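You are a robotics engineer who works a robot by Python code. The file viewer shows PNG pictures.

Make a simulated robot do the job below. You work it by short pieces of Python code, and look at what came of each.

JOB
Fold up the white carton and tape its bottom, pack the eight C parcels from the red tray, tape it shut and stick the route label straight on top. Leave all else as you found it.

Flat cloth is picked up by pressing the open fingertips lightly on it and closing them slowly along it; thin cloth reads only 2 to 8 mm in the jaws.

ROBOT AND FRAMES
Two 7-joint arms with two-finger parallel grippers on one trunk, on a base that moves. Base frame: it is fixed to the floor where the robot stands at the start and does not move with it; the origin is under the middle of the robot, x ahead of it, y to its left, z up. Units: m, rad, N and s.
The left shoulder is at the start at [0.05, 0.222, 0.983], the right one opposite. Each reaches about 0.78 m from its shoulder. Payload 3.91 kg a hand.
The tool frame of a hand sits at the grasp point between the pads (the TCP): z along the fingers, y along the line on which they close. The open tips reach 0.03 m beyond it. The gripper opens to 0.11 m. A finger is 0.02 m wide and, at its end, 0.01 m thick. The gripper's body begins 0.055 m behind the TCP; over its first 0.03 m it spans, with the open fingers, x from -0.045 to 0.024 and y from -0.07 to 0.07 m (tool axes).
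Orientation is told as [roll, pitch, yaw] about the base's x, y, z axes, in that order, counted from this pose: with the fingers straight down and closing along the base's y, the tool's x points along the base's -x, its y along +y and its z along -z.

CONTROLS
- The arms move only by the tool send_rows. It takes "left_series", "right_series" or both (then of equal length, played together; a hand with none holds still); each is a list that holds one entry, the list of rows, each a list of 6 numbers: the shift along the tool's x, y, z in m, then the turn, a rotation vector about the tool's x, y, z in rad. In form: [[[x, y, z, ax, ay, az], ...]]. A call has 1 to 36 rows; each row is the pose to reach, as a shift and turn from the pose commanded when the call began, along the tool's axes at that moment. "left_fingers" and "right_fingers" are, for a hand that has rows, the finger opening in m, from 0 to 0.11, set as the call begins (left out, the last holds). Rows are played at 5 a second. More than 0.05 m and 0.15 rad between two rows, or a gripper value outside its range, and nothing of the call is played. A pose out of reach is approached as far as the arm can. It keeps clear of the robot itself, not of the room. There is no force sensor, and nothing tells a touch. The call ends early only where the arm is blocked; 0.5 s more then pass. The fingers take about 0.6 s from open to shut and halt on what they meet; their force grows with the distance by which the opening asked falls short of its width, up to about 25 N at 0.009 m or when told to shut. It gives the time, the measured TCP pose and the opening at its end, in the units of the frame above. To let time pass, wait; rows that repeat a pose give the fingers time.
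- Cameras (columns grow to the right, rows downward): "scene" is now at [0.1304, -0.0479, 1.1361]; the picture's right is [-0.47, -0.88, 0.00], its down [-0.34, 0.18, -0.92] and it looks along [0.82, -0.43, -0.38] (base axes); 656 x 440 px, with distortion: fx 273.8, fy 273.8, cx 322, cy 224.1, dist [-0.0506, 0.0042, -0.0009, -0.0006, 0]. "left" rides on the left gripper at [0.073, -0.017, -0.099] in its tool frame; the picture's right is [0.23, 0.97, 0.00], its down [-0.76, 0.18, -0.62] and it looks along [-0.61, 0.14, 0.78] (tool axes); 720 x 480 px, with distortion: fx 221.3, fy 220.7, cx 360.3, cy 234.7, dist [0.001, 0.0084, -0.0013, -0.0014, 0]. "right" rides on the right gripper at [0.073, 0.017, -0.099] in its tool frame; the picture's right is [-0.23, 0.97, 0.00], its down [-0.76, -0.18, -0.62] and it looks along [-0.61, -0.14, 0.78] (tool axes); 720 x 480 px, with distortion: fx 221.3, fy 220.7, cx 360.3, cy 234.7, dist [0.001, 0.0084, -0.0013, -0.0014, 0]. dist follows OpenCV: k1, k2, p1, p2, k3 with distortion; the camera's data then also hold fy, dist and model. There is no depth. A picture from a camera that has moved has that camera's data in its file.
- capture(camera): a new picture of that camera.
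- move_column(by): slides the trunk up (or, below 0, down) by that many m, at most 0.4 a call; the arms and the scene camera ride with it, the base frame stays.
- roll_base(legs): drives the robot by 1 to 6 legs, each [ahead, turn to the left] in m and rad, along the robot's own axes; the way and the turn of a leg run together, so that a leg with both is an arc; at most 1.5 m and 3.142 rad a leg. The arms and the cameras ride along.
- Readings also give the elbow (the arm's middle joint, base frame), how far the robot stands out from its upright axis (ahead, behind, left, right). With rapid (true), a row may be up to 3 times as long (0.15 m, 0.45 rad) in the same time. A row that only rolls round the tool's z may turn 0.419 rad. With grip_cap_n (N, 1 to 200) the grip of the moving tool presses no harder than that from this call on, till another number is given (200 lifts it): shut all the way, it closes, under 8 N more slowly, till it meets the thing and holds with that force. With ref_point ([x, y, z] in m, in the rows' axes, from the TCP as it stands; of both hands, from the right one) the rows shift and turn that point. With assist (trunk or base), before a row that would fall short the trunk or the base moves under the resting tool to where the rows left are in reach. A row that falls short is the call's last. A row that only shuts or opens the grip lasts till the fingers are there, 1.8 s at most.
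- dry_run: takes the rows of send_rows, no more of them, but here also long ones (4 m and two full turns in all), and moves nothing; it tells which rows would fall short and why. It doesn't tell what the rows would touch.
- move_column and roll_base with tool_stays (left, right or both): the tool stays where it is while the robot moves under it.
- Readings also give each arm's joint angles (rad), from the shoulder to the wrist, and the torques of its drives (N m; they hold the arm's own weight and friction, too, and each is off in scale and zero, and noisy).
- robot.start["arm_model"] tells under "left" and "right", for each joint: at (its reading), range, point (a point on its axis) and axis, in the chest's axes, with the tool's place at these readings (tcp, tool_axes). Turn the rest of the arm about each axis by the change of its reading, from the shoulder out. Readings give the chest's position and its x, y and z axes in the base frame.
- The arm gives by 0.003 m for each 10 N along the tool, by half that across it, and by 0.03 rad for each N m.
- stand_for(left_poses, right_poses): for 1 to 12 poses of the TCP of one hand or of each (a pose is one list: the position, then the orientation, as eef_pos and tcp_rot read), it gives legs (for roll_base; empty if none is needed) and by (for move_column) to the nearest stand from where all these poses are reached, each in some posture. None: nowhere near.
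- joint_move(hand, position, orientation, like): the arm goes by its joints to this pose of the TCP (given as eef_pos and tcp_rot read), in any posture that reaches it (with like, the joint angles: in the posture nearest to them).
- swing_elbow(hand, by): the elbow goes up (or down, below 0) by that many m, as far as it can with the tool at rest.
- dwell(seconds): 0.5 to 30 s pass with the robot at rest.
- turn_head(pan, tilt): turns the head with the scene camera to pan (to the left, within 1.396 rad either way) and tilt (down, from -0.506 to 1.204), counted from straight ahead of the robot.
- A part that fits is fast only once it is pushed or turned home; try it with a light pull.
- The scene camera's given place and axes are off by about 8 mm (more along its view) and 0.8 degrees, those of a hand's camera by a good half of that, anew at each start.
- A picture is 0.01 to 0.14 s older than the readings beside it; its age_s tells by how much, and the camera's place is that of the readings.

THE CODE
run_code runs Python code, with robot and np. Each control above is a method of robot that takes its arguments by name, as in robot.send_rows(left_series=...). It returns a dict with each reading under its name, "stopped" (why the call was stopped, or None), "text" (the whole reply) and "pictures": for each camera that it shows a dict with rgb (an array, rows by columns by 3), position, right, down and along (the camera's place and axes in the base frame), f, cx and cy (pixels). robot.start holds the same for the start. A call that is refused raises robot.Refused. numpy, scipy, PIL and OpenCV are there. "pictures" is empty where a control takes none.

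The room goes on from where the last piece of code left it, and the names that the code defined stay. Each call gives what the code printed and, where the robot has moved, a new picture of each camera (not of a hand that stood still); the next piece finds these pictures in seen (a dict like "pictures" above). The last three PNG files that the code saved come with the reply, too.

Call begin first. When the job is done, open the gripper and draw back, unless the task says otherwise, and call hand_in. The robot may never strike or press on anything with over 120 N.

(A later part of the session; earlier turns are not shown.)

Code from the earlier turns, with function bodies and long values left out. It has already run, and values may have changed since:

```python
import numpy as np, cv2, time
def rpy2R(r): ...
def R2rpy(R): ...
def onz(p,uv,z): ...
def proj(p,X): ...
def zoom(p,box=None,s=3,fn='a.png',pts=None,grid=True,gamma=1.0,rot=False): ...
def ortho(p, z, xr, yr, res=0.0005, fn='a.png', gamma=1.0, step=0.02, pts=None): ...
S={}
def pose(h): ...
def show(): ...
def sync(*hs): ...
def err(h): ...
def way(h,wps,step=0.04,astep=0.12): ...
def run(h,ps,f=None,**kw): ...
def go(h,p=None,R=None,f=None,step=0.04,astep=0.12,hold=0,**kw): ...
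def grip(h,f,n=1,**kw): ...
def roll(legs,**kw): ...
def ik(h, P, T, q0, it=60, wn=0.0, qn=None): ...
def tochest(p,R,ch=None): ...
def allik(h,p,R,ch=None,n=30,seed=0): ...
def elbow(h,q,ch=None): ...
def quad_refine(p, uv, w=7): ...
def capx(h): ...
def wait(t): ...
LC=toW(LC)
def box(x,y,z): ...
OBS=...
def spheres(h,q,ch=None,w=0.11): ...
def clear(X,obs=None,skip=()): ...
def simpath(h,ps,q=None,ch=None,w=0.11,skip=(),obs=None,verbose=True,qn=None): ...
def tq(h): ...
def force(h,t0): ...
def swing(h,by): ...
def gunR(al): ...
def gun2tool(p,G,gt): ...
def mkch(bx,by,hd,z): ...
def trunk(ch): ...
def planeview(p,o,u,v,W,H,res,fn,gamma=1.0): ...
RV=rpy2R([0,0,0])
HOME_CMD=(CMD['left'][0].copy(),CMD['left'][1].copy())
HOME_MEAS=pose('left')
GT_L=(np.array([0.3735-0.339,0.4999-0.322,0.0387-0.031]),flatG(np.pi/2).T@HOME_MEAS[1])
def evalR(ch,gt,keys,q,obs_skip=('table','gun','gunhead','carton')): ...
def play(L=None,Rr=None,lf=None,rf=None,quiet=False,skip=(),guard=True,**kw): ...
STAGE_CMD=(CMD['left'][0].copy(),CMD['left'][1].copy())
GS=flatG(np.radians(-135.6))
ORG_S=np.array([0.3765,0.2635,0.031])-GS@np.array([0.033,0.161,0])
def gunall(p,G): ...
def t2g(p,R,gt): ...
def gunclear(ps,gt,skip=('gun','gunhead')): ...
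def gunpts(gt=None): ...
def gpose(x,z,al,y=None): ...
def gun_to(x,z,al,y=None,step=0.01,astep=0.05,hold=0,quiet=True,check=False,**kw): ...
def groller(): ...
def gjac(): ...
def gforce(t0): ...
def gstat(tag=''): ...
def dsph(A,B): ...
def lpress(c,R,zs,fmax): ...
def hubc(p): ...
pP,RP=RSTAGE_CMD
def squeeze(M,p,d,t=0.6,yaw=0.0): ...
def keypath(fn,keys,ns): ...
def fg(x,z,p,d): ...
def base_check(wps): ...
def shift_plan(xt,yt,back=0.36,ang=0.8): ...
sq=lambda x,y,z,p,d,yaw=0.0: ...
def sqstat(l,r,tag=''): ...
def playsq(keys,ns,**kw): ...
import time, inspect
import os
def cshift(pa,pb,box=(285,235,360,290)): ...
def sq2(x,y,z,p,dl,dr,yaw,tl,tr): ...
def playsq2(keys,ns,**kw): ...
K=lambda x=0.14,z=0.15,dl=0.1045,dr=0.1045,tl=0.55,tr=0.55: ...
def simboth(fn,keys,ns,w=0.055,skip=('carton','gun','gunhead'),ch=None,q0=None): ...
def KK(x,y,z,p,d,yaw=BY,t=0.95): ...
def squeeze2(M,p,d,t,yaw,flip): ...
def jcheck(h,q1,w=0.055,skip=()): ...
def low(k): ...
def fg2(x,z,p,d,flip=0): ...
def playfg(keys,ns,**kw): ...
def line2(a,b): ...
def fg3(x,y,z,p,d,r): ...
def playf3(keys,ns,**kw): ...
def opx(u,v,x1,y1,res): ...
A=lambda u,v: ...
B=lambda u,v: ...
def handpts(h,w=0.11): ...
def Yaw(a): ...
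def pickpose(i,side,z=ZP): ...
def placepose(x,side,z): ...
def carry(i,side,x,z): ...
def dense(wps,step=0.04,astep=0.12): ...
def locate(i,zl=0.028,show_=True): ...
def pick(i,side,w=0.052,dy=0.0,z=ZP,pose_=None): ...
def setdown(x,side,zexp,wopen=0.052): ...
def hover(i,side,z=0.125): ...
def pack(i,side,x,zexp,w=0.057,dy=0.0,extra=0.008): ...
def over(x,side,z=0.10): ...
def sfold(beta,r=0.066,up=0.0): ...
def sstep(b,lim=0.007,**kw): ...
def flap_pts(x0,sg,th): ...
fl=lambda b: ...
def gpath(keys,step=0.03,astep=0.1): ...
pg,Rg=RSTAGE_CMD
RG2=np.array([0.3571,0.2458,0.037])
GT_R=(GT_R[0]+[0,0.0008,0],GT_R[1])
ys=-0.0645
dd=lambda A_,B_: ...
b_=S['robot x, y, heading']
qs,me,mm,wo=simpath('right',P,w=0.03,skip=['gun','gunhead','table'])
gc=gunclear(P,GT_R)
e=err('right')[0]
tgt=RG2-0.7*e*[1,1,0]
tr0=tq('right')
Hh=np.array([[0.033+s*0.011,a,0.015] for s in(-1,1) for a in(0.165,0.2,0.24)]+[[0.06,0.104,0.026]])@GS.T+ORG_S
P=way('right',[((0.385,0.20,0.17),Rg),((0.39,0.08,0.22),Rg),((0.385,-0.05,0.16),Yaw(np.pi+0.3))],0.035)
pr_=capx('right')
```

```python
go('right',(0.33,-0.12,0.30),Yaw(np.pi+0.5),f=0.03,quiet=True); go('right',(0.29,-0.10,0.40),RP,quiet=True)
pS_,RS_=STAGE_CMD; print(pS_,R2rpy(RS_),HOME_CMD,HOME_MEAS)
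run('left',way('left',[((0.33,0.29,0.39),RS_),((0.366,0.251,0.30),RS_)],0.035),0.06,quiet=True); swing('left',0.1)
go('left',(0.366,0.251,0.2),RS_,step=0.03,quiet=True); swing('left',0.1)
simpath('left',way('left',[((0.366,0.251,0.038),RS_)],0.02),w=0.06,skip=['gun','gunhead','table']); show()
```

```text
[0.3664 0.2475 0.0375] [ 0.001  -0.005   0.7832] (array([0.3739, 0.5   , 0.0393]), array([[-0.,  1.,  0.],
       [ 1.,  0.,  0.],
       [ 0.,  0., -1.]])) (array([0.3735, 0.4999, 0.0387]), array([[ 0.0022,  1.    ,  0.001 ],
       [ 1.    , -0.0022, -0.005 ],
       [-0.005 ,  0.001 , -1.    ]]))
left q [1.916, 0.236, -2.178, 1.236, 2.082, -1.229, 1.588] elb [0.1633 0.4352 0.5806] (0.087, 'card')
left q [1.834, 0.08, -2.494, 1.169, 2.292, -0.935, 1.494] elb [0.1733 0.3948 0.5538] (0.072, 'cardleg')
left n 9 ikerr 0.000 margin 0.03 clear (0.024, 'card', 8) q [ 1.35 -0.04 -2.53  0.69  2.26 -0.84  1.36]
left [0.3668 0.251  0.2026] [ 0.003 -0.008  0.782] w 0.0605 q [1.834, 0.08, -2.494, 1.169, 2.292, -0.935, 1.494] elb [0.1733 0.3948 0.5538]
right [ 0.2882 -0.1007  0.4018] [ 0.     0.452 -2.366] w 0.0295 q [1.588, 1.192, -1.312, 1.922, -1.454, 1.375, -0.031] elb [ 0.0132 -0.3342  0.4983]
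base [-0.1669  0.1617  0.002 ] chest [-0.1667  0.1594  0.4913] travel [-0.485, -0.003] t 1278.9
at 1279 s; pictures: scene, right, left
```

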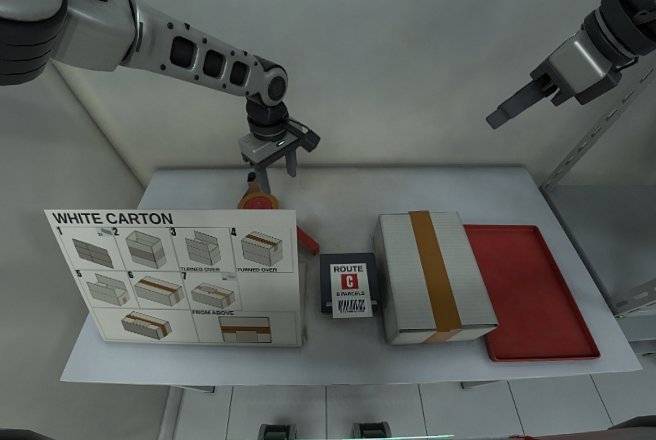

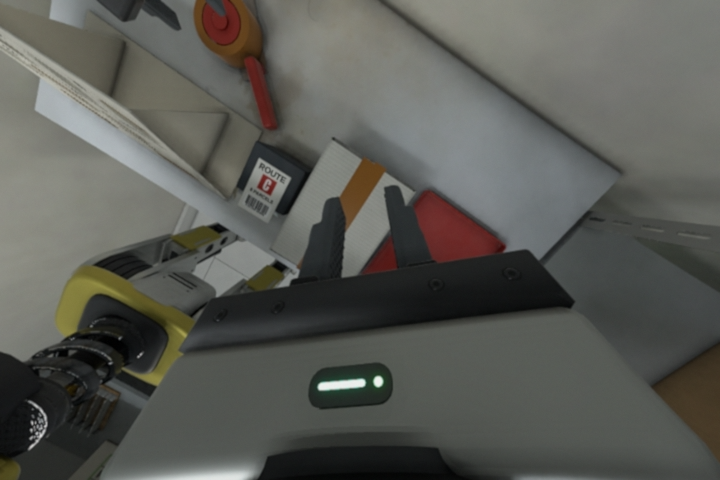

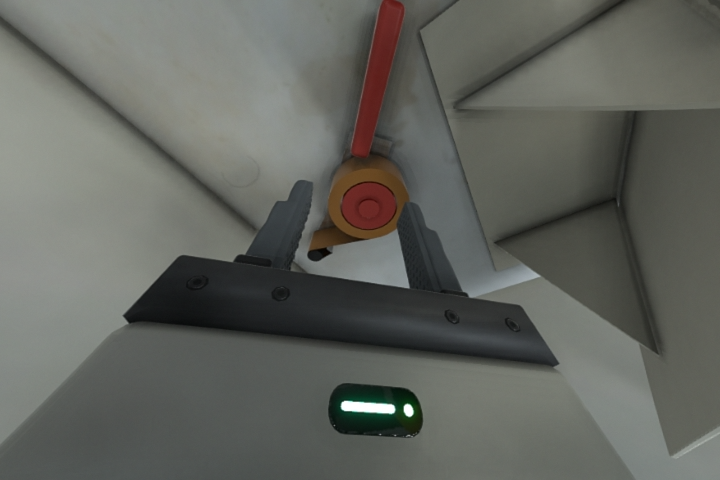

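```python
go('left',(0.366,0.251,0.11),RS_,f=0.05,step=0.025,hold=1,quiet=True); swing('left',0.06); pl_=capx('left')
Hh=np.array([[0.033+s*0.011,a,0.015] for s in(-1,1) for a in(0.165,0.2,0.24)]+[[0.06,0.104,0.026]])@GS.T+ORG_S
zoom(pl_,(200,0,560,300),3,'a.png',pts=proj(pl_,Hh),gamma=0.7)
print(gun2tool(ORG_S,GS,GT_L)[0], R2rpy(gun2tool(ORG_S,GS,GT_L)[1]))
simpath('left',way('left',[((0.366,0.251,0.038),RS_)],0.02),w=0.05,skip=['gun','gunhead','table'])
```

```text
left q [1.6, 0.028, -2.517, 0.988, 2.239, -0.852, 1.468] elb [0.184  0.3765 0.4778] (0.041, 'cardleg')
[0.3634 0.2527 0.0387] [ 0.001  -0.005   0.7727]
left n 4 ikerr 0.000 margin 0.05 clear (0.023, 'card', 3) q [ 1.35 -0.04 -2.51  0.68  2.24 -0.85  1.36]
at 1281 s; pictures: scene, left, a.png
```

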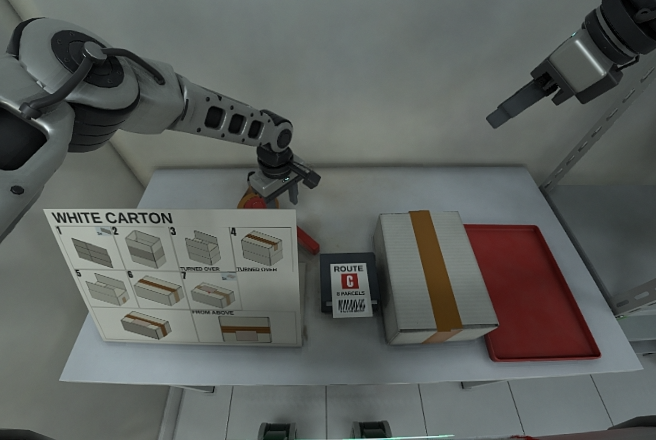

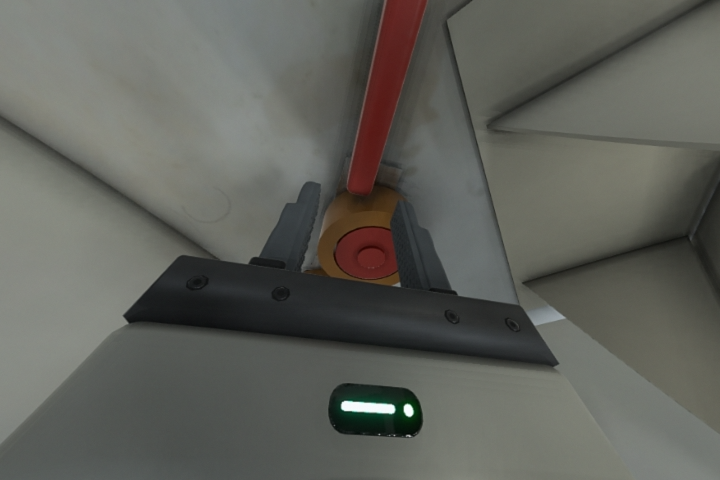

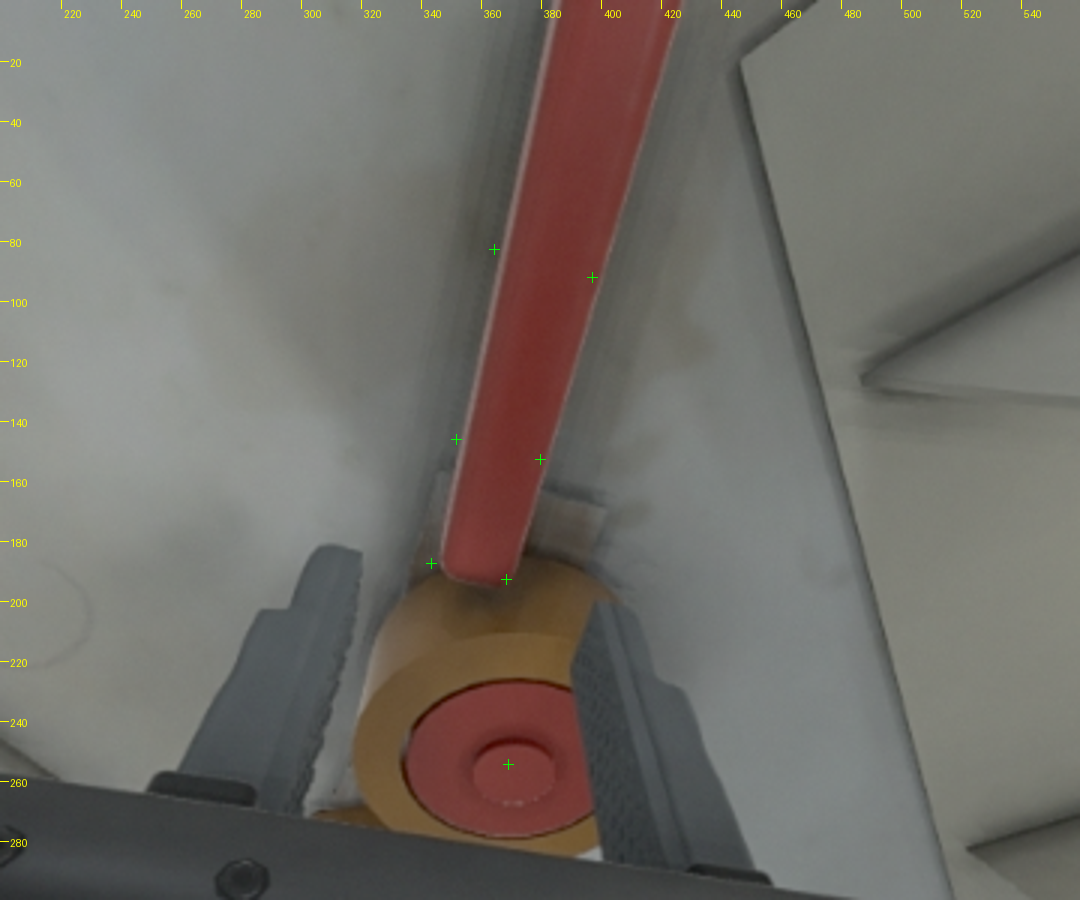

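```python
pL=np.array([0.3620,0.2530,0.0385])
go('left',pL+[0,0,0.03],RS_,step=0.02,quiet=True); e=err('left')[0]; tgt=pL-0.7*e; go('left',tgt+[0,0,0.018],RS_,quiet=True); tl0=tq('left')
for dz in(0.009,0.0):
    go('left',tgt+[0,0,dz],RS_,step=0.008,quiet=True); print(pose('left')[0],np.round(force('left',tl0),1))
print(clear(spheres('left',S['left_joint angles'],w=0.05),skip=['gun','gunhead','table']))
grip('left',0.0,n=4,quiet=True,grip_cap_n=200); LG2=pose('left')[0].copy(); print(S['left_width'],LG2,S['left_tcp_rot'])
go('left',tgt+[0,0,0.04],RS_,step=0.01,quiet=True); print(S['left_width'])
```

```text
[0.3613 0.2522 0.0475] [ 0.4 -0.3 -0. ]
[0.3614 0.2525 0.0379] [ 1.3 -0.8 -0.5]
(0.017, 'card')
0.0222 [0.3623 0.254  0.0386] [ 0.    -0.008  0.778]
0.0222
at 1287 s; pictures: scene, left
```

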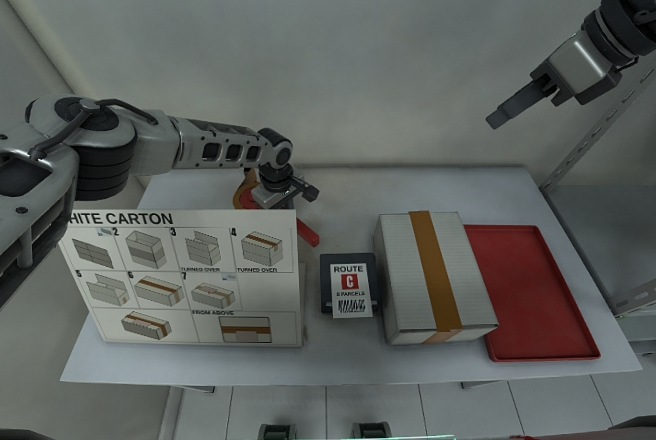

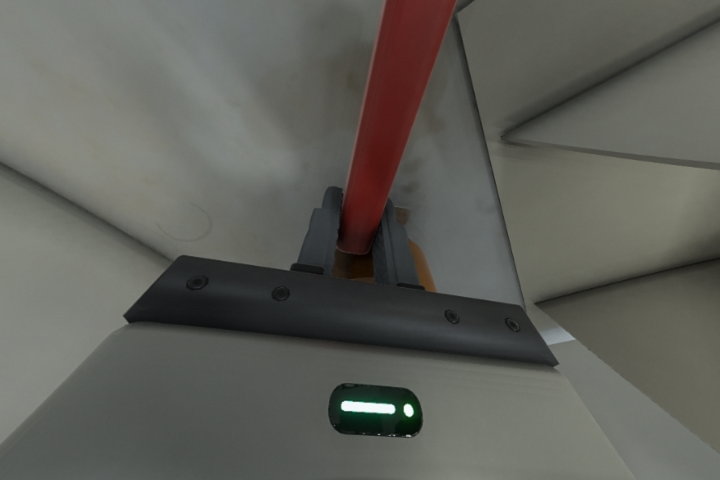

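```python
pH,RHm=HOME_MEAS; RHc=HOME_CMD[1]
P=way('left',[((0.366,0.255,0.20),RS_),((0.355,0.27,0.34),RS_),((0.345,0.38,0.345),Yaw(-0.3)),((0.3735,0.50,0.34),RHc),((0.3735,0.50,0.24),RHc)],0.035,0.1)
qs,me,mm,wo=simpath('left',P,w=0.03,skip=['gun','gunhead','table']); gc=gunclear(P,GT_L); print(gc)
print('right arm gap',min(dd(spheres('right',S['right_joint angles'],w=0.03),gunall(*t2g(p,R,GT_L))) for p,R in P))
P3=dense([P[-1],(pH,RHc)],0.03); simpath('left',P3,q=qs[-1],w=0.06,skip=['gun','gunhead','table']); print(gunclear(P3,GT_L,skip=('gun','gunhead','table')))
if gc[0]>0.015 and me<0.003: run('left',P,quiet=True); swing('left',0.1); show()
```

```text
left n 36 ikerr 0.000 margin 0.39 clear (0.062, 'cardleg', 0) q [ 1.67  0.79 -1.97  1.19  1.77 -1.29 -1.21]
(0.032, 'disp', 0)
right arm gap 0.2529317998498819
left n 8 ikerr 0.000 margin 0.57 clear (0.008, 'card', 7) q [ 1.2   0.51 -1.95  0.66  1.83 -0.97 -1.44]
(0.057, 'cardleg', 4)
left q [1.927, 0.621, -2.525, 1.175, 2.197, -1.065, -1.333] elb [0.1201 0.5464 0.562 ] (0.07, 'card')
left [0.3743 0.5003 0.2427] [-0.003  0.001 -1.575] w 0.0222 q [1.927, 0.621, -2.525, 1.175, 2.197, -1.065, -1.333] elb [0.1201 0.5464 0.562 ]
right [ 0.2875 -0.1001  0.4017] [ 0.     0.45  -2.366] w 0.0295 q [1.618, 1.196, -1.347, 1.923, -1.445, 1.365, -0.031] elb [ 0.0081 -0.3315  0.5001]
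base [-0.1669  0.1617  0.002 ] chest [-0.167   0.1603  0.4905] travel [-0.485, -0.003] t 1296.2
at 1296 s; pictures: scene, left
```

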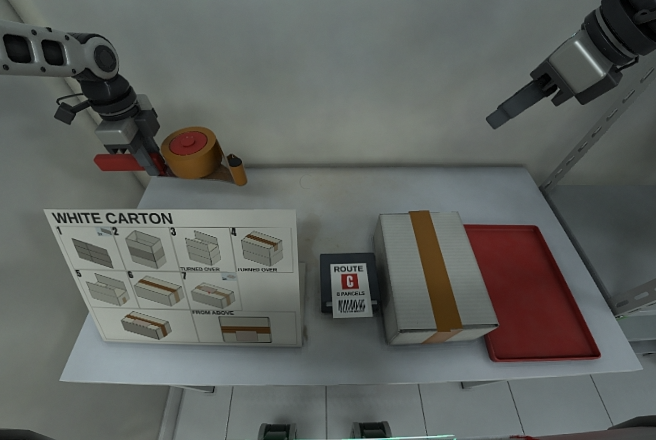

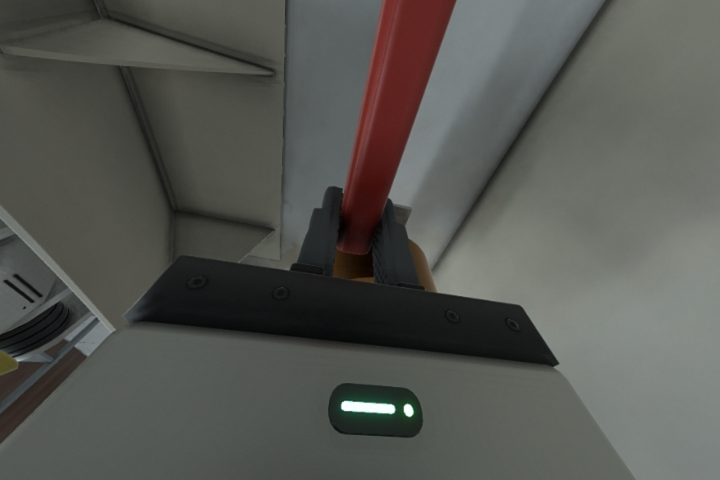

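```python
for z in(0.17,0.11,0.07):
    go('left',(0.3735,0.50,z),RHc,step=0.025,quiet=True); swing('left',0.1)
simpath('left',way('left',[(pH,RHc)],0.01),w=0.05,skip=['gun','gunhead','table'])
go('left',(0.3735,0.50,0.056),RHc,step=0.01,quiet=True); e=err('left')[0]; tgt=pH-0.7*e; go('left',tgt+[0,0,0.011],RHc,quiet=True); tl0=tq('left')
for dz in(0.006,0.003,0.0005,-0.002,-0.0045,-0.007):
    go('left',tgt+[0,0,dz],RHc,quiet=True); F=force('left',tl0); print(dz,pose('left')[0],np.round(err('left')[0]*1000,1),np.round(F,1),np.round(err('left')[1],3))
    if F[2]>5: break
print(clear(spheres('left',S['left_joint angles'],w=0.05),skip=['gun','gunhead','table']))
```

```text
left q [1.777, 0.574, -2.55, 1.091, 2.236, -0.948, -1.37] elb [0.1366 0.5352 0.518 ] (0.047, 'cardleg')
left q [1.593, 0.518, -2.532, 0.953, 2.269, -0.862, -1.417] elb [0.1466 0.5193 0.4786] (0.032, 'cardleg')
left q [1.456, 0.483, -2.463, 0.815, 2.26, -0.855, -1.463] elb [0.1472 0.5102 0.4455] (0.032, 'cardleg')
left n 4 ikerr 0.000 margin 0.11 clear (0.02, 'card', 3) q [ 1.33  0.43 -2.42  0.66  2.3  -0.85 -1.53]
0.006 [0.3739 0.5005 0.0451] [1.3 1.6 2.4] [-0.8  0.6  1.7] [-0.001 -0.001 -0.001]
0.003 [0.3735 0.4991 0.0411] [0.9 0.2 1.4] [-0.1  0.9  0.1] [-0.001  0.001 -0.001]
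0.0005 [0.3738 0.4994 0.0399] [1.2 0.5 2.7] [-1.5  0.   3.2] [-0.002  0.001 -0.003]
-0.002 [0.3733 0.4989 0.0377] [0.7 0.  3. ] [-1.   0.   5.2] [-0.009  0.    -0.002]
(0.015, 'card')
at 1307 s; pictures: scene, left
```

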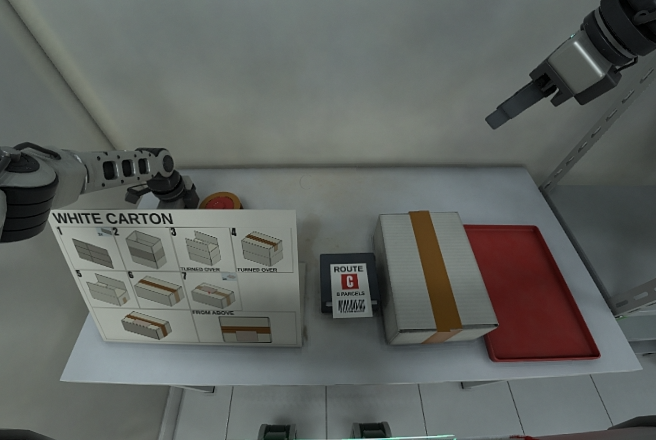

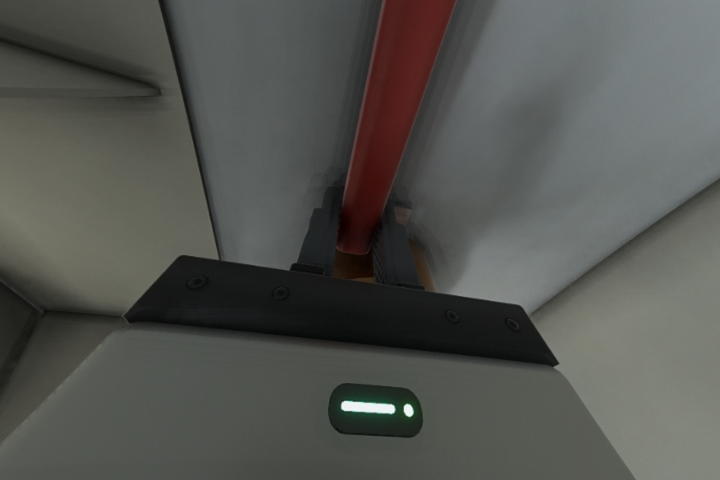

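```python
grip('left',0.05,n=3,quiet=True)
go('left',(0.3735,0.50,0.08),RHc,step=0.012,quiet=True); go('left',(0.3735,0.50,0.22),RHc,step=0.03,quiet=True)
go('left',(0.36,0.44,0.30),RHc,quiet=True,f=0.11,hold=1); pl_=capx('left')
og,Gg=t2g(pH,RHm,GT_L); Hh=np.array([[0.033+s*0.011,a,0.015] for s in(-1,1) for a in(0.165,0.22,0.275)]+[[0.06,0.104,0.026],[0,0,0.024]])@Gg.T+og
zoom(pl_,(150,0,600,300),2.4,'a.png',pts=proj(pl_,Hh),gamma=0.7)
run('left',way('left',[((0.25,0.36,0.40),Yaw(-0.6)),((0.14,0.30,0.39),RV)],0.035),quiet=True); show()
print(sorted(os.listdir('pics'))[:8], len(os.listdir('pics')))
```

```text
left [0.1389 0.2989 0.3924] [-0.002  0.001  0.003] w 0.1101 q [2.443, 0.689, -2.143, 2.264, 2.124, -1.234, 1.285] elb [0.0458 0.5577 0.6675]
right [ 0.2875 -0.0984  0.4019] [ 0.     0.452 -2.366] w 0.0295 q [1.562, 1.189, -1.279, 1.922, -1.461, 1.388, -0.028] elb [ 0.0116 -0.3318  0.497 ]
base [-0.1669  0.1617  0.002 ] chest [-0.1666  0.1606  0.491 ] travel [-0.485, -0.003] t 1315.1
['000_left.json', '000_left.png', '000_right.json', '000_right.png', '000_scene.json', '000_scene.png', '001_left.json', '001_left.png'] 1868
at 1315 s; pictures: scene, left, a.png
```

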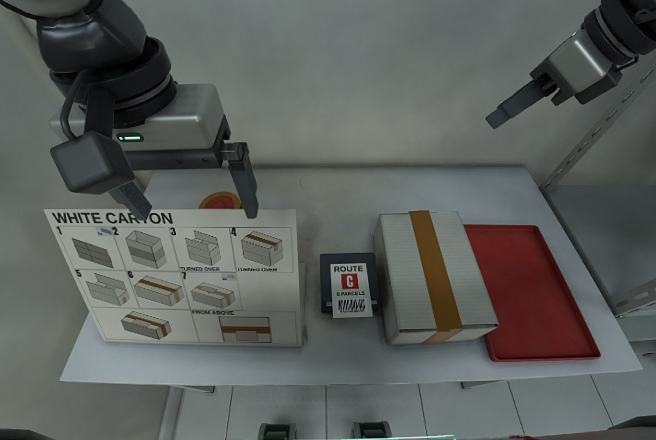

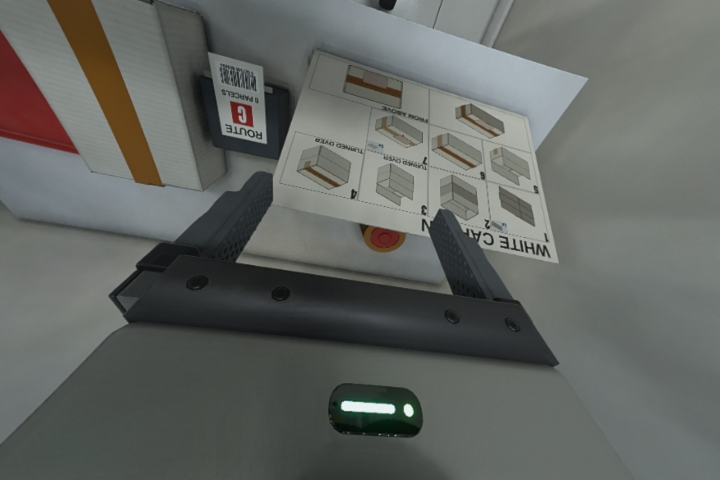

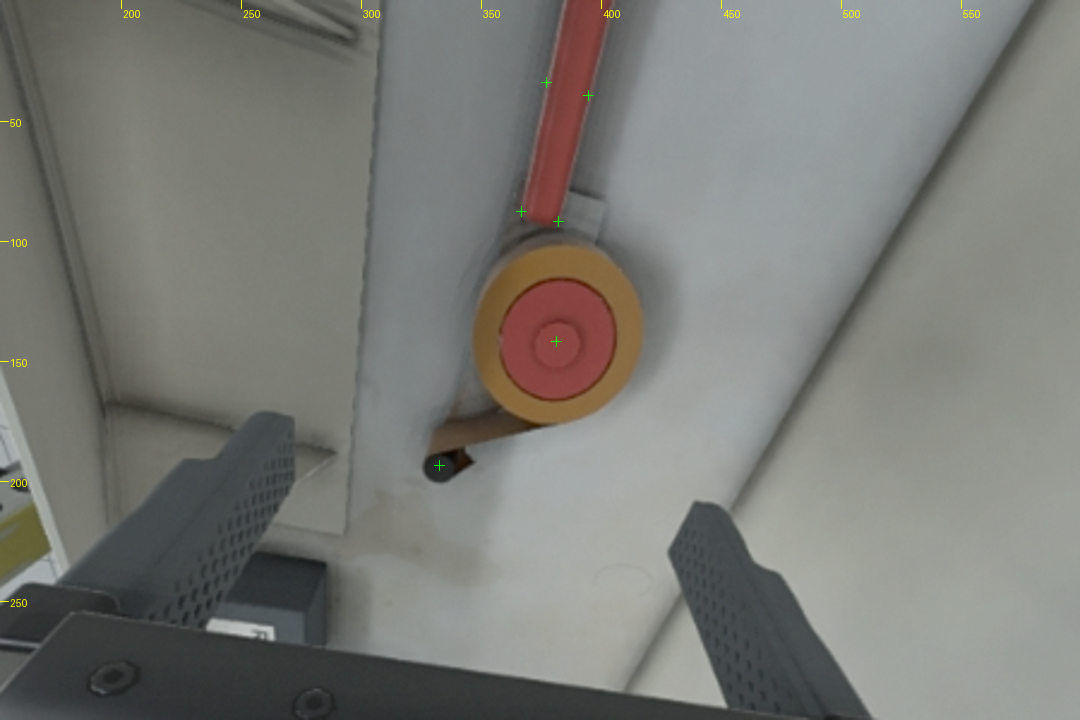

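```python
go('left',(0.07,0.31,0.27),RV,quiet=True); swing('left',-0.12)
go('left',(0.075,0.33,0.13),rpy2R([0,-0.15,0]),quiet=True,hold=1); pl_=capx('left'); show()
dv=np.array([0.156,0,0.257]); dv/=np.linalg.norm(dv); o_=np.array([0.07,0.45,0.0])+dv*0.165
planeview(pl_,o_,(0,-1,0),-dv,0.26,0.175,0.0002,'a.png',gamma=0.7);
```

```text
Traceback (most recent call last):
  File "code282", line 1, in <module>
    go('left',(0.07,0.31,0.27),RV,quiet=True); swing('left',-0.12)
    ~~^^^^^^^^^^^^^^^^^^^^^^^^^^^^^^^^^^^^^^^
  File "code131", line 7, in play
    if worst[0]<GUARD['min'] or me>GUARD.get('ik',0.012): raise RuntimeError('guard %s %s ikerr %.3f'%(h,worst,me))
                                                          ^^^^^^^^^^^^^^^^^^^^^^^^^^^^^^^^^^^^^^^^^^^^^^^^^^^^^^^^^
RuntimeError: guard left (0.101, 'card', 3) ikerr 0.014
at 1315 s; pictures: none, as the robot has not moved
```

```python
def RLab(th,side):  # fingers along +x pitched down by th, closing in the vertical plane; side=+1 camera to the left
    z=np.array([np.cos(th),0,-np.sin(th)]); x=np.array([0,side*1.0,0]); return np.column_stack([x,np.cross(z,x),z])
OBS['label']=box((0.106,0.221),(0.067,0.144),(0.074,0.076)); OBS['disp']=box((0.135,0.25),(0.045,0.167),(0,0.074))
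best=[]
for side in(1,-1):
  for bx,cz in((-0.42,0.49),(-0.42,0.36),(-0.48,0.36),(-0.48,0.27),(-0.54,0.27),(-0.52,0.2)):
    ch=mkch(bx,0.1605,0,cz)
    W=[((0.03,0.106,0.12),RLab(0,side)),((0.05,0.106,0.075),RLab(0,side)),((0.098,0.106,0.075),RLab(0,side)),((0.04,0.106,0.10),RLab(0,side)),((0.04,0.06,0.19),RLab(0.2,side)),((0.145,-0.015,0.17),RLab(0.4,side)),((0.145,-0.015,0.148),RLab(0.4,side))]
    P=dense([(np.array(p),R) for p,R in W],0.05,0.15)
    for q in allik('right',*P[0],ch=ch,n=10):
        ob=dict(OBS); ob.update(trunk(ch))
        qs,me,mm,wo=simpath('right',P,q=q,ch=ch,w=0.02,obs=ob,skip=['label','gun','gunhead','disp','trunk'],verbose=False); qs=np.array(qs)
        if me<0.002: best.append((round(min(mm,np.abs(qs[:,5]).min()),2),side,bx,cz,wo,np.round(q,2),np.round(qs[-1],2),np.round(elbow('right',q,ch),2)))
best.sort(key=lambda r:-r[0])
for r in best[:12]: print(*r)
```

```text
0.29 1 -0.42 0.49 (0.013, 'table', 2) [ 0.88  0.27 -2.08  1.49 -0.72 -1.65 -2.53] [ 1.19  0.63 -1.98  1.61 -0.26 -1.02 -2.67] [-0.15 -0.12  0.3 ]
0.02 1 -0.42 0.36 (0.013, 'table', 2) [ 1.16  0.37 -2.06  1.96 -0.55 -1.79 -2.75] [ 1.44  0.78 -1.88  1.91  0.05 -1.1  -2.94] [-0.11 -0.15  0.24]
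0.0 1 -0.42 0.49 (-0.04, 'hip', 0) [-0.28 -0.4  -0.12  1.49  0.04  0.33  1.11] [ 0.14  0.11 -0.26  1.61 -0.3  -0.61  2.05] [-0.43  0.06  0.22]
0.0 1 -0.42 0.36 (0.013, 'table', 2) [ 0.    0.18 -0.78  1.96 -1.2  -0.85  2.79] [ 0.35  0.31 -0.41  1.91 -0.12 -1.06  2.13] [-0.35 -0.1   0.06]
0.0 1 -0.48 0.36 (0.013, 'table', 2) [ 1.2   0.37 -1.99  1.79 -0.49 -1.6  -2.71] [ 1.47  0.67 -1.89  1.66  0.12 -0.94 -2.96] [-0.17 -0.15  0.25]
0.0 1 -0.48 0.27 (0.013, 'table', 2) [ 1.46  0.4  -1.99  1.99 -0.26 -1.67 -2.77] [ 1.84  0.66 -2.09  1.75  0.38 -0.92 -2.96] [-0.15 -0.16  0.23]
0.0 1 -0.48 0.27 (0.013, 'table', 2) [ 1.21  0.47 -1.73  1.99 -0.43 -1.58 -3.  ] [ 1.84  0.66 -2.09  1.75  0.38 -0.92 -2.96] [-0.17 -0.18  0.17]
0.0 1 -0.54 0.27 (0.013, 'table', 2) [ 1.5   0.37 -1.99  1.78 -0.22 -1.47 -2.72] [ 1.85  0.51 -2.18  1.45  0.47 -0.73 -2.95] [-0.21 -0.15  0.24]
0.0 1 -0.54 0.27 (0.011, 'hip', 0) [ 0.18 -0.4  -0.24  1.78  2.44  0.49 -1.29] [ 0.8  -0.4   0.33  1.45  2.86  0.97 -1.88] [-0.42  0.06  0.01]
0.0 1 -0.52 0.2 (0.013, 'table', 2) [ 1.5   0.46 -1.77  1.95 -0.16 -1.52 -2.96] [ 2.13  0.48 -2.35  1.57  0.67 -0.7  -2.94] [-0.2  -0.18  0.18]
0.0 1 -0.52 0.2 (0.013, 'table', 2) [ 0.26 -0.4  -0.32  1.95  2.51  0.74 -1.38] [ 0.87 -0.35  0.22  1.57  2.86  1.2  -1.79] [-0.38  0.06 -0.06]
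0.0 -1 -0.48 0.36 (-0.04, 'hip', 5) [-0.12 -0.4  -0.24  1.79 -1.09 -0.22 -0.92] [ 0.44  0.06 -0.21  1.66 -0.12 -0.94 -1.31] [-0.44  0.06  0.09]
at 1315 s; pictures: none, as the robot has not moved
```

```python
for side in(-1,):
  for bx,cz in((-0.42,0.49),(-0.47,0.49),(-0.50,0.49),(-0.47,0.43),(-0.52,0.43),(-0.55,0.38)):
    ch=mkch(bx,0.1605,0,cz)
    W=[((0.03,0.106,0.12),RLab(0,side)),((0.05,0.106,0.075),RLab(0,side)),((0.098,0.106,0.075),RLab(0,side)),((0.04,0.106,0.10),RLab(0,side)),((0.04,0.06,0.19),RLab(0.2,side)),((0.145,-0.015,0.17),RLab(0.4,side)),((0.145,-0.015,0.148),RLab(0.4,side))]
    P=dense([(np.array(p),R) for p,R in W],0.05,0.15)
    for seed in([0.88,0.3,-2.0,1.49,-0.72,-1.65,0.6],[0.6,0.35,-1.6,1.49,-0.9,-1.4,0.3]):
        q,e=ik('right',*tochest(*P[0],ch),seed); ob=dict(OBS); ob.update(trunk(ch))
        qs,me,mm,wo=simpath('right',P,q=q,ch=ch,w=0.02,obs=ob,skip=['label','gun','gunhead','disp','trunk','table'],verbose=False); qs=np.array(qs)
        print(bx,cz,'err %.3f m %.2f'%(me,mm),wo,np.round(qs[0],2),'pick',np.round(qs[2],2),'end',np.round(qs[-1],2),np.round(elbow('right',qs[2],ch),2))
```

```text
-0.42 0.49 err 0.000 m 0.37 (0.014, 'carton', 11) [ 0.85  0.28 -2.05  1.49 -0.75 -1.63  0.59] pick [ 0.82  0.14 -2.03  1.05 -0.73 -1.39  0.78] end [ 1.16  0.64 -1.94  1.61 -0.27 -1.02  0.44] [-0.16 -0.08  0.28]
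-0.42 0.49 err 0.000 m 0.58 (0.014, 'carton', 11) [ 0.58  0.35 -1.65  1.49 -1.04 -1.41  0.41] pick [ 0.63  0.19 -1.64  1.05 -1.05 -1.23  0.64] end [ 0.82  0.68 -1.46  1.61 -0.35 -0.93  0.12] [-0.2  -0.1   0.25]
-0.47 0.49 err 0.000 m 0.45 (0.014, 'carton', 11) [ 0.9   0.25 -2.01  1.35 -0.7  -1.5   0.64] pick [ 0.84  0.05 -2.01  0.8  -0.72 -1.23  0.86] end [ 1.18  0.55 -1.91  1.39 -0.22 -0.87  0.43] [-0.2  -0.06  0.28]
-0.47 0.49 err 0.000 m 0.49 (0.014, 'carton', 11) [ 0.64  0.31 -1.62  1.35 -0.99 -1.3   0.46] pick [ 0.69  0.09 -1.63  0.8  -1.05 -1.1   0.75] end [ 0.89  0.58 -1.44  1.39 -0.3  -0.81  0.1 ] [-0.23 -0.07  0.26]
-0.5 0.49 err 0.000 m 0.36 (0.014, 'carton', 11) [ 0.92  0.22 -2.    1.25 -0.68 -1.41  0.67] pick [ 0.84 -0.04 -2.01  0.57 -0.73 -1.1   0.94] end [ 1.19  0.49 -1.89  1.24 -0.19 -0.78  0.43] [-0.24 -0.03  0.28]
-0.5 0.49 err 0.000 m 0.39 (0.014, 'carton', 11) [ 0.68  0.27 -1.6   1.24 -0.98 -1.23  0.5 ] pick [ 0.73 -0.02 -1.63  0.57 -1.07 -1.01  0.86] end [ 0.92  0.51 -1.43  1.24 -0.27 -0.72  0.08] [-0.25 -0.04  0.27]
-0.47 0.43 err 0.000 m 0.46 (0.014, 'carton', 11) [ 1.    0.33 -1.97  1.59 -0.65 -1.55  0.5 ] pick [ 0.97  0.19 -1.96  1.16 -0.65 -1.31  0.67] end [ 1.27  0.64 -1.85  1.56 -0.08 -0.92  0.27] [-0.18 -0.1   0.26]
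-0.47 0.43 err 0.000 m 0.56 (0.014, 'carton', 11) [ 0.7   0.39 -1.57  1.59 -0.91 -1.34  0.29] pick [ 0.74  0.24 -1.57  1.16 -0.94 -1.15  0.5 ] end [ 0.95  0.65 -1.38  1.56 -0.13 -0.89 -0.07] [-0.22 -0.11  0.21]
-0.52 0.43 err 0.000 m 0.50 (0.014, 'carton', 11) [ 1.04  0.29 -1.94  1.42 -0.61 -1.41  0.55] pick [ 0.98  0.1  -1.95  0.9  -0.64 -1.14  0.75] end [ 1.29  0.53 -1.84  1.31 -0.03 -0.77  0.25] [-0.23 -0.07  0.26]
-0.52 0.43 err 0.000 m 0.53 (0.014, 'carton', 11) [ 0.76  0.33 -1.54  1.42 -0.86 -1.22  0.34] pick [ 0.81  0.13 -1.55  0.9  -0.95 -1.01  0.61] end [ 1.02  0.54 -1.38  1.31 -0.08 -0.76 -0.1 ] [-0.25 -0.08  0.22]
-0.55 0.38 err 0.000 m 0.54 (0.014, 'carton', 11) [ 1.14  0.32 -1.89  1.48 -0.52 -1.35  0.47] pick [ 1.09  0.14 -1.9   0.98 -0.57 -1.09  0.66] end [ 1.38  0.51 -1.8   1.25  0.14 -0.72  0.09] [-0.24 -0.08  0.24]
-0.55 0.38 err 0.000 m 0.56 (0.014, 'carton', 11) [ 0.85  0.35 -1.48  1.48 -0.75 -1.18  0.23] pick [ 0.89  0.16 -1.49  0.97 -0.85 -0.96  0.48] end [ 1.11  0.51 -1.34  1.25  0.08 -0.75 -0.26] [-0.27 -0.09  0.19]
at 1315 s; pictures: none, as the robot has not moved
```

```python
b_=S['robot x, y, heading']; roll([[-0.44-b_[0],-b_[2]]]); wait(.5); sync()
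go('left',(0.04,0.33,0.27),RV,quiet=True); swing('left',-0.1)
go('left',(0.075,0.33,0.13),rpy2R([0,-0.15,0]),quiet=True,hold=1); pl_=capx('left'); show()
dv=np.array([0.156,0,0.257]); dv/=np.linalg.norm(dv); o_=np.array([0.07,0.45,0.0])+dv*0.165
planeview(pl_,o_,(0,-1,0),-dv,0.26,0.175,0.0002,'a.png',gamma=0.7);
```

```text
base [-0.4421  0.1603 -0.002 ]
left q [1.482, 0.672, -1.52, 1.611, 1.501, -1.569, 0.939] elb [-0.148   0.5518  0.4648] (0.138, 'card')
left [0.075  0.3314 0.1303] [ 0.003 -0.151  0.002] w 0.1101 q [1.246, 0.585, -1.632, 1.417, 1.206, -1.203, 0.916] elb [-0.144   0.5298  0.3998]
right [ 0.0144 -0.1006  0.4013] [ 0.     0.452 -2.367] w 0.0295 q [1.611, 1.189, -1.319, 1.918, -1.443, 1.386, -0.028] elb [-0.2627 -0.3302  0.4952]
base [-0.4424  0.1603 -0.002 ] chest [-0.4404  0.159   0.4858] travel [-0.479, 0.003] t 1323.2
at 1323 s; pictures: scene, right, left, a.png
```

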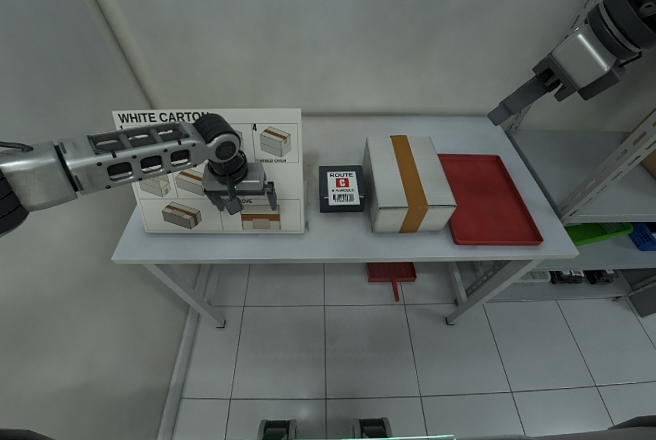

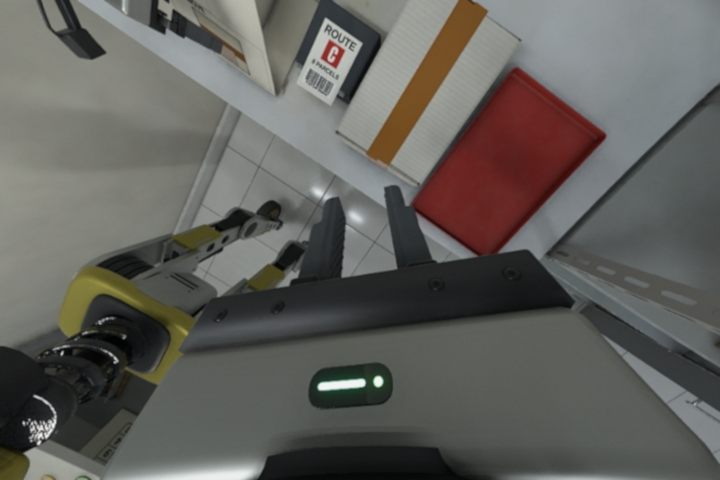

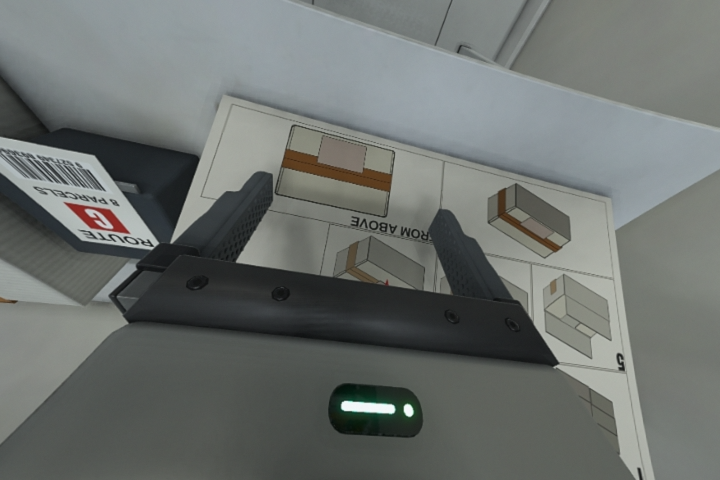

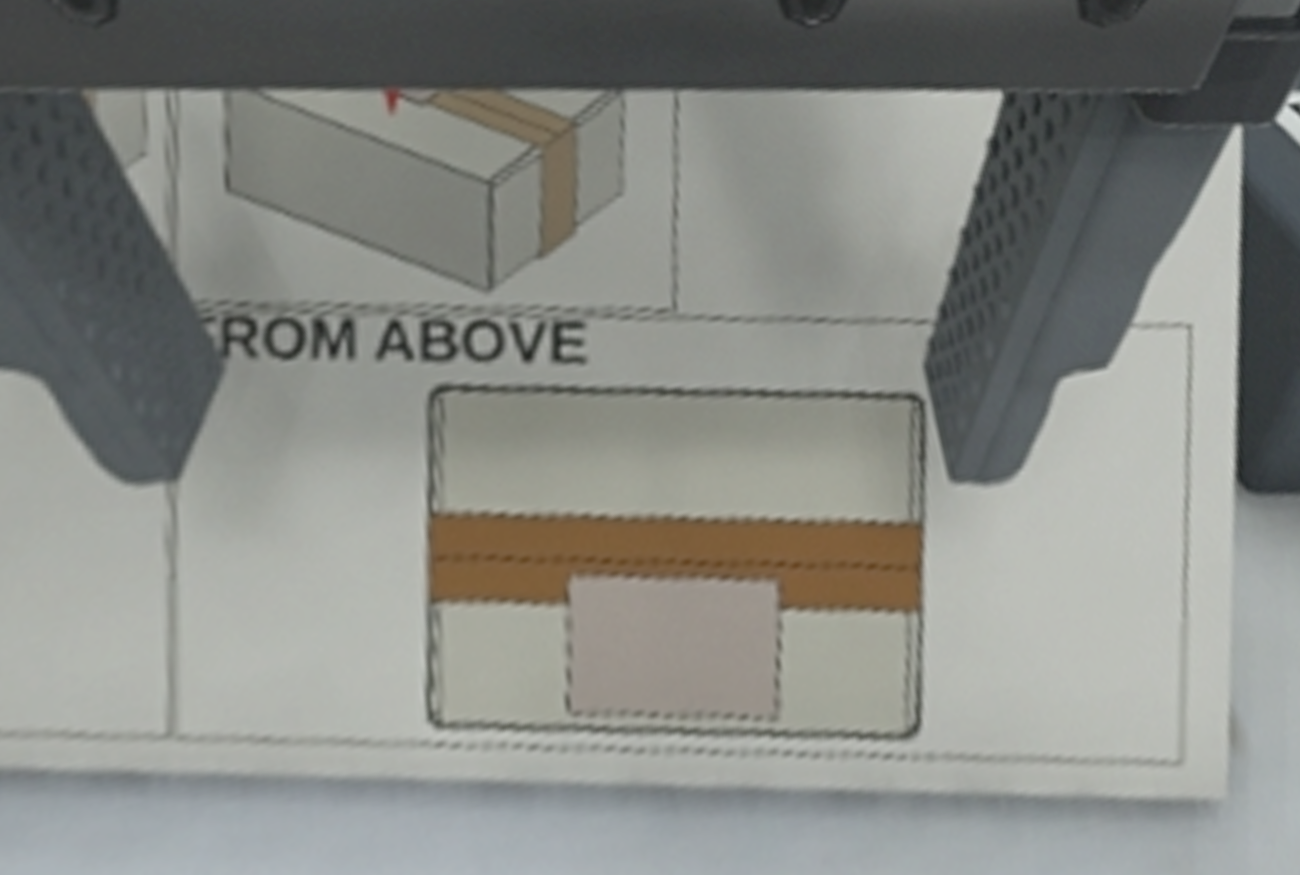

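```python
print(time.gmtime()[3:6]); show()
go('left',(0.10,0.35,0.225),rpy2R([0,-0.25,0]),quiet=True,hold=1); pl_=capx('left')
o_=np.array([0.07,0.46,0.0])+dv*0.20
planeview(pl_,o_,(0,-1,0),-dv,0.16,0.12,0.00014,'a.png',gamma=0.7)
run('left',way('left',[((0.03,0.28,0.30),RV),((0.10,0.13,0.27),Yaw(-0.5))],0.035)+[],quiet=True); grip('left',0.11,n=1,quiet=True); pl_=capx('left'); show()
q=quad_refine(pl_,proj(pl_,LC),w=5); X=onz(pl_,q,0.075); print('label now',X,'diff mm',np.round((X-np.array(LC))*1000,1))
ortho(pl_,0.1035,(0.04,0.36),(-0.18,0.16),res=0.0003,fn='b.png',gamma=0.7);
```

```text
(4, 2, 7)
left [0.075  0.3314 0.1303] [ 0.003 -0.151  0.002] w 0.1101 q [1.246, 0.585, -1.632, 1.417, 1.206, -1.203, 0.916] elb [-0.144   0.5298  0.3998]
right [ 0.0144 -0.1006  0.4013] [ 0.     0.452 -2.367] w 0.0295 q [1.611, 1.189, -1.319, 1.918, -1.443, 1.386, -0.028] elb [-0.2627 -0.3302  0.4952]
base [-0.4424  0.1603 -0.002 ] chest [-0.4404  0.159   0.4858] travel [-0.479, 0.003] t 1323.2
left [0.1013 0.1313 0.2703] [-0.003  0.    -0.499] w 0.1101 q [1.489, -0.063, -1.51, 0.833, 1.468, -1.564, 0.393] elb [-0.0953  0.3417  0.468 ]
right [ 0.0144 -0.1006  0.4013] [ 0.     0.452 -2.367] w 0.0295 q [1.606, 1.19, -1.321, 1.92, -1.447, 1.379, -0.03] elb [-0.2609 -0.3309  0.4929]
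base [-0.4424  0.1603 -0.002 ] chest [-0.439   0.1599  0.488 ] travel [-0.479, 0.003] t 1327.0
label now [[0.2242 0.1441 0.075 ]
 [0.2253 0.0671 0.075 ]
 [0.1101 0.0659 0.075 ]
 [0.1091 0.143  0.075 ]] diff mm [[ 4.4 -0.  -0.2]
 [ 4.4 -0.8  0.1]
 [ 2.8 -0.7 -0. ]
 [ 3.1  0.4  0.1]]
at 1327 s; pictures: scene, left, a.png, b.png
```

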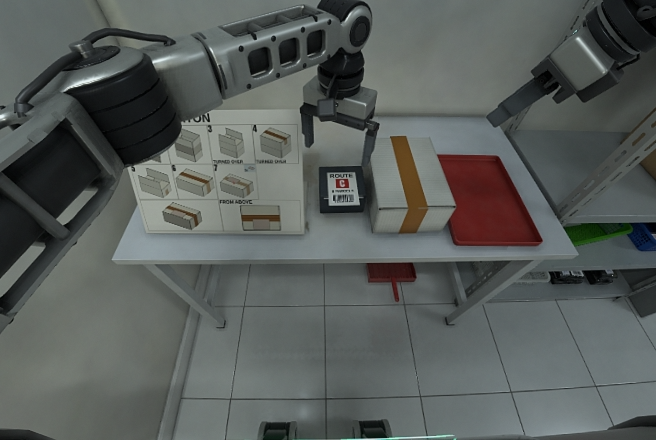

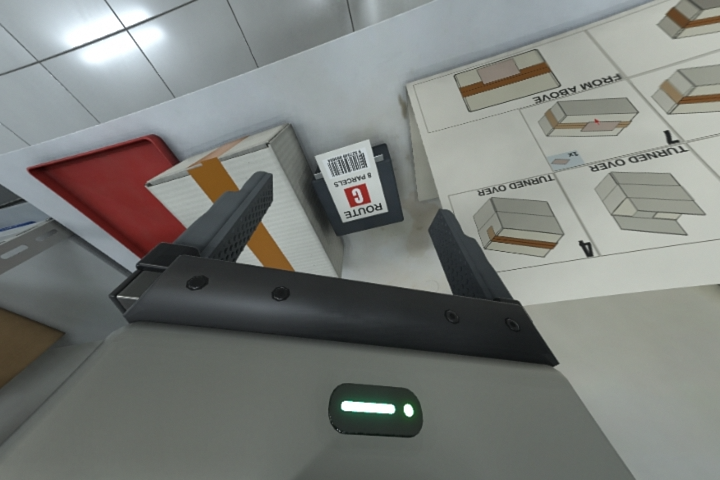

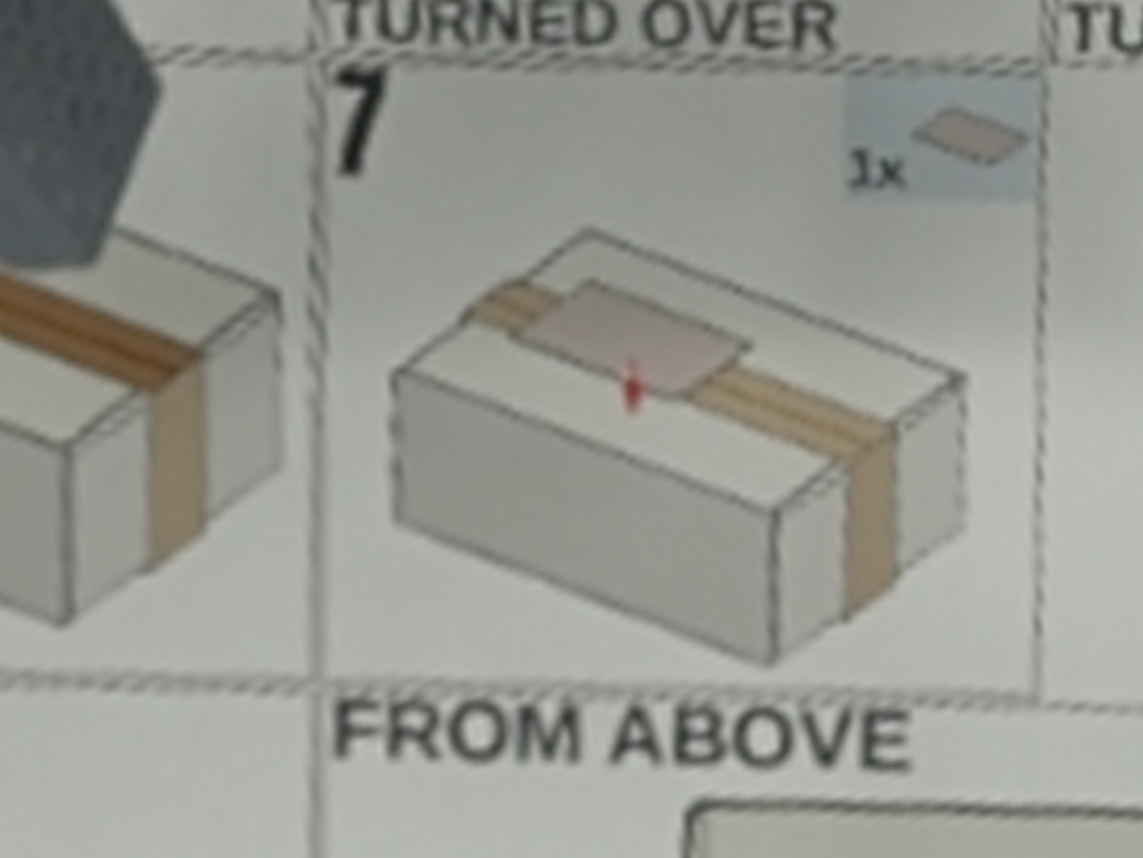

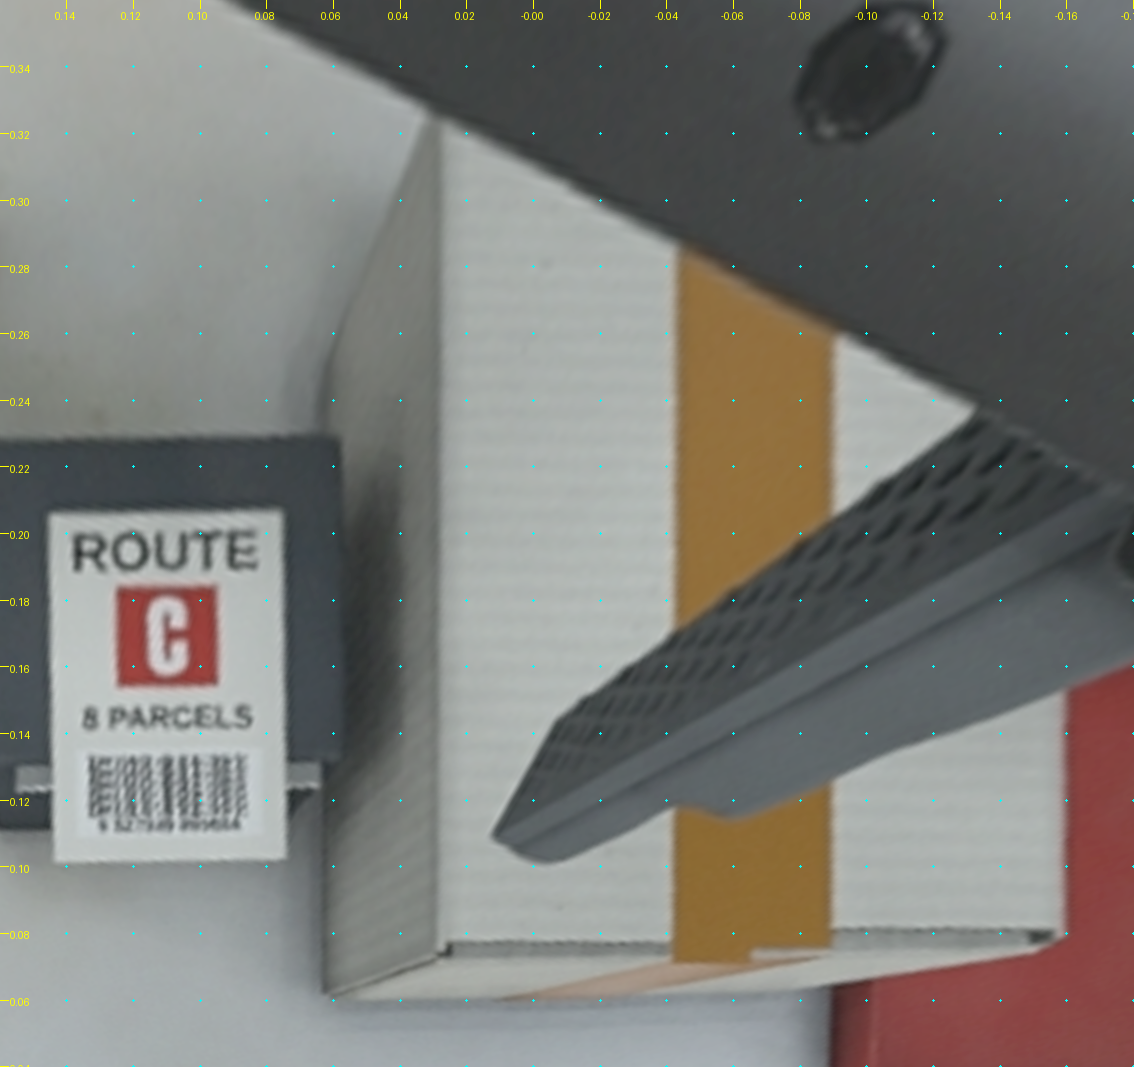

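```python
go('left',(0.08,0.20,0.34),Yaw(-0.6),quiet=True)
tp=(np.array([0.03,-0.06,0.30]),RLab(0.3,-1))
q,e=ik('right',*tochest(*tp),[1.0,0.85,-1.45,1.9,-0.3,-1.1,0.1]); print(q,e,elbow('right',q))
q0_=np.array(S['right_joint angles']); Ls=spheres('left',S['left_joint angles'])
print('gap to left',min(dd(Ls,spheres('right',q0_+(q-q0_)*s,w=0.03)) for s in np.linspace(0,1,15))); cc=jcheck('right',q,w=0.03)
qLab=q
```

```text
[ 0.9853  1.1172 -1.4627  2.3211 -0.2021 -1.1997  0.0257] 0.00016650340572895998 [-0.2657 -0.3208  0.4027]
gap to left 0.04546911878705439
right tcp range [ 0.0102 -0.0991  0.3   ] [0.0561 0.0604 0.4345] clear (0.166, 'carton')
at 1328 s; pictures: scene, left
```

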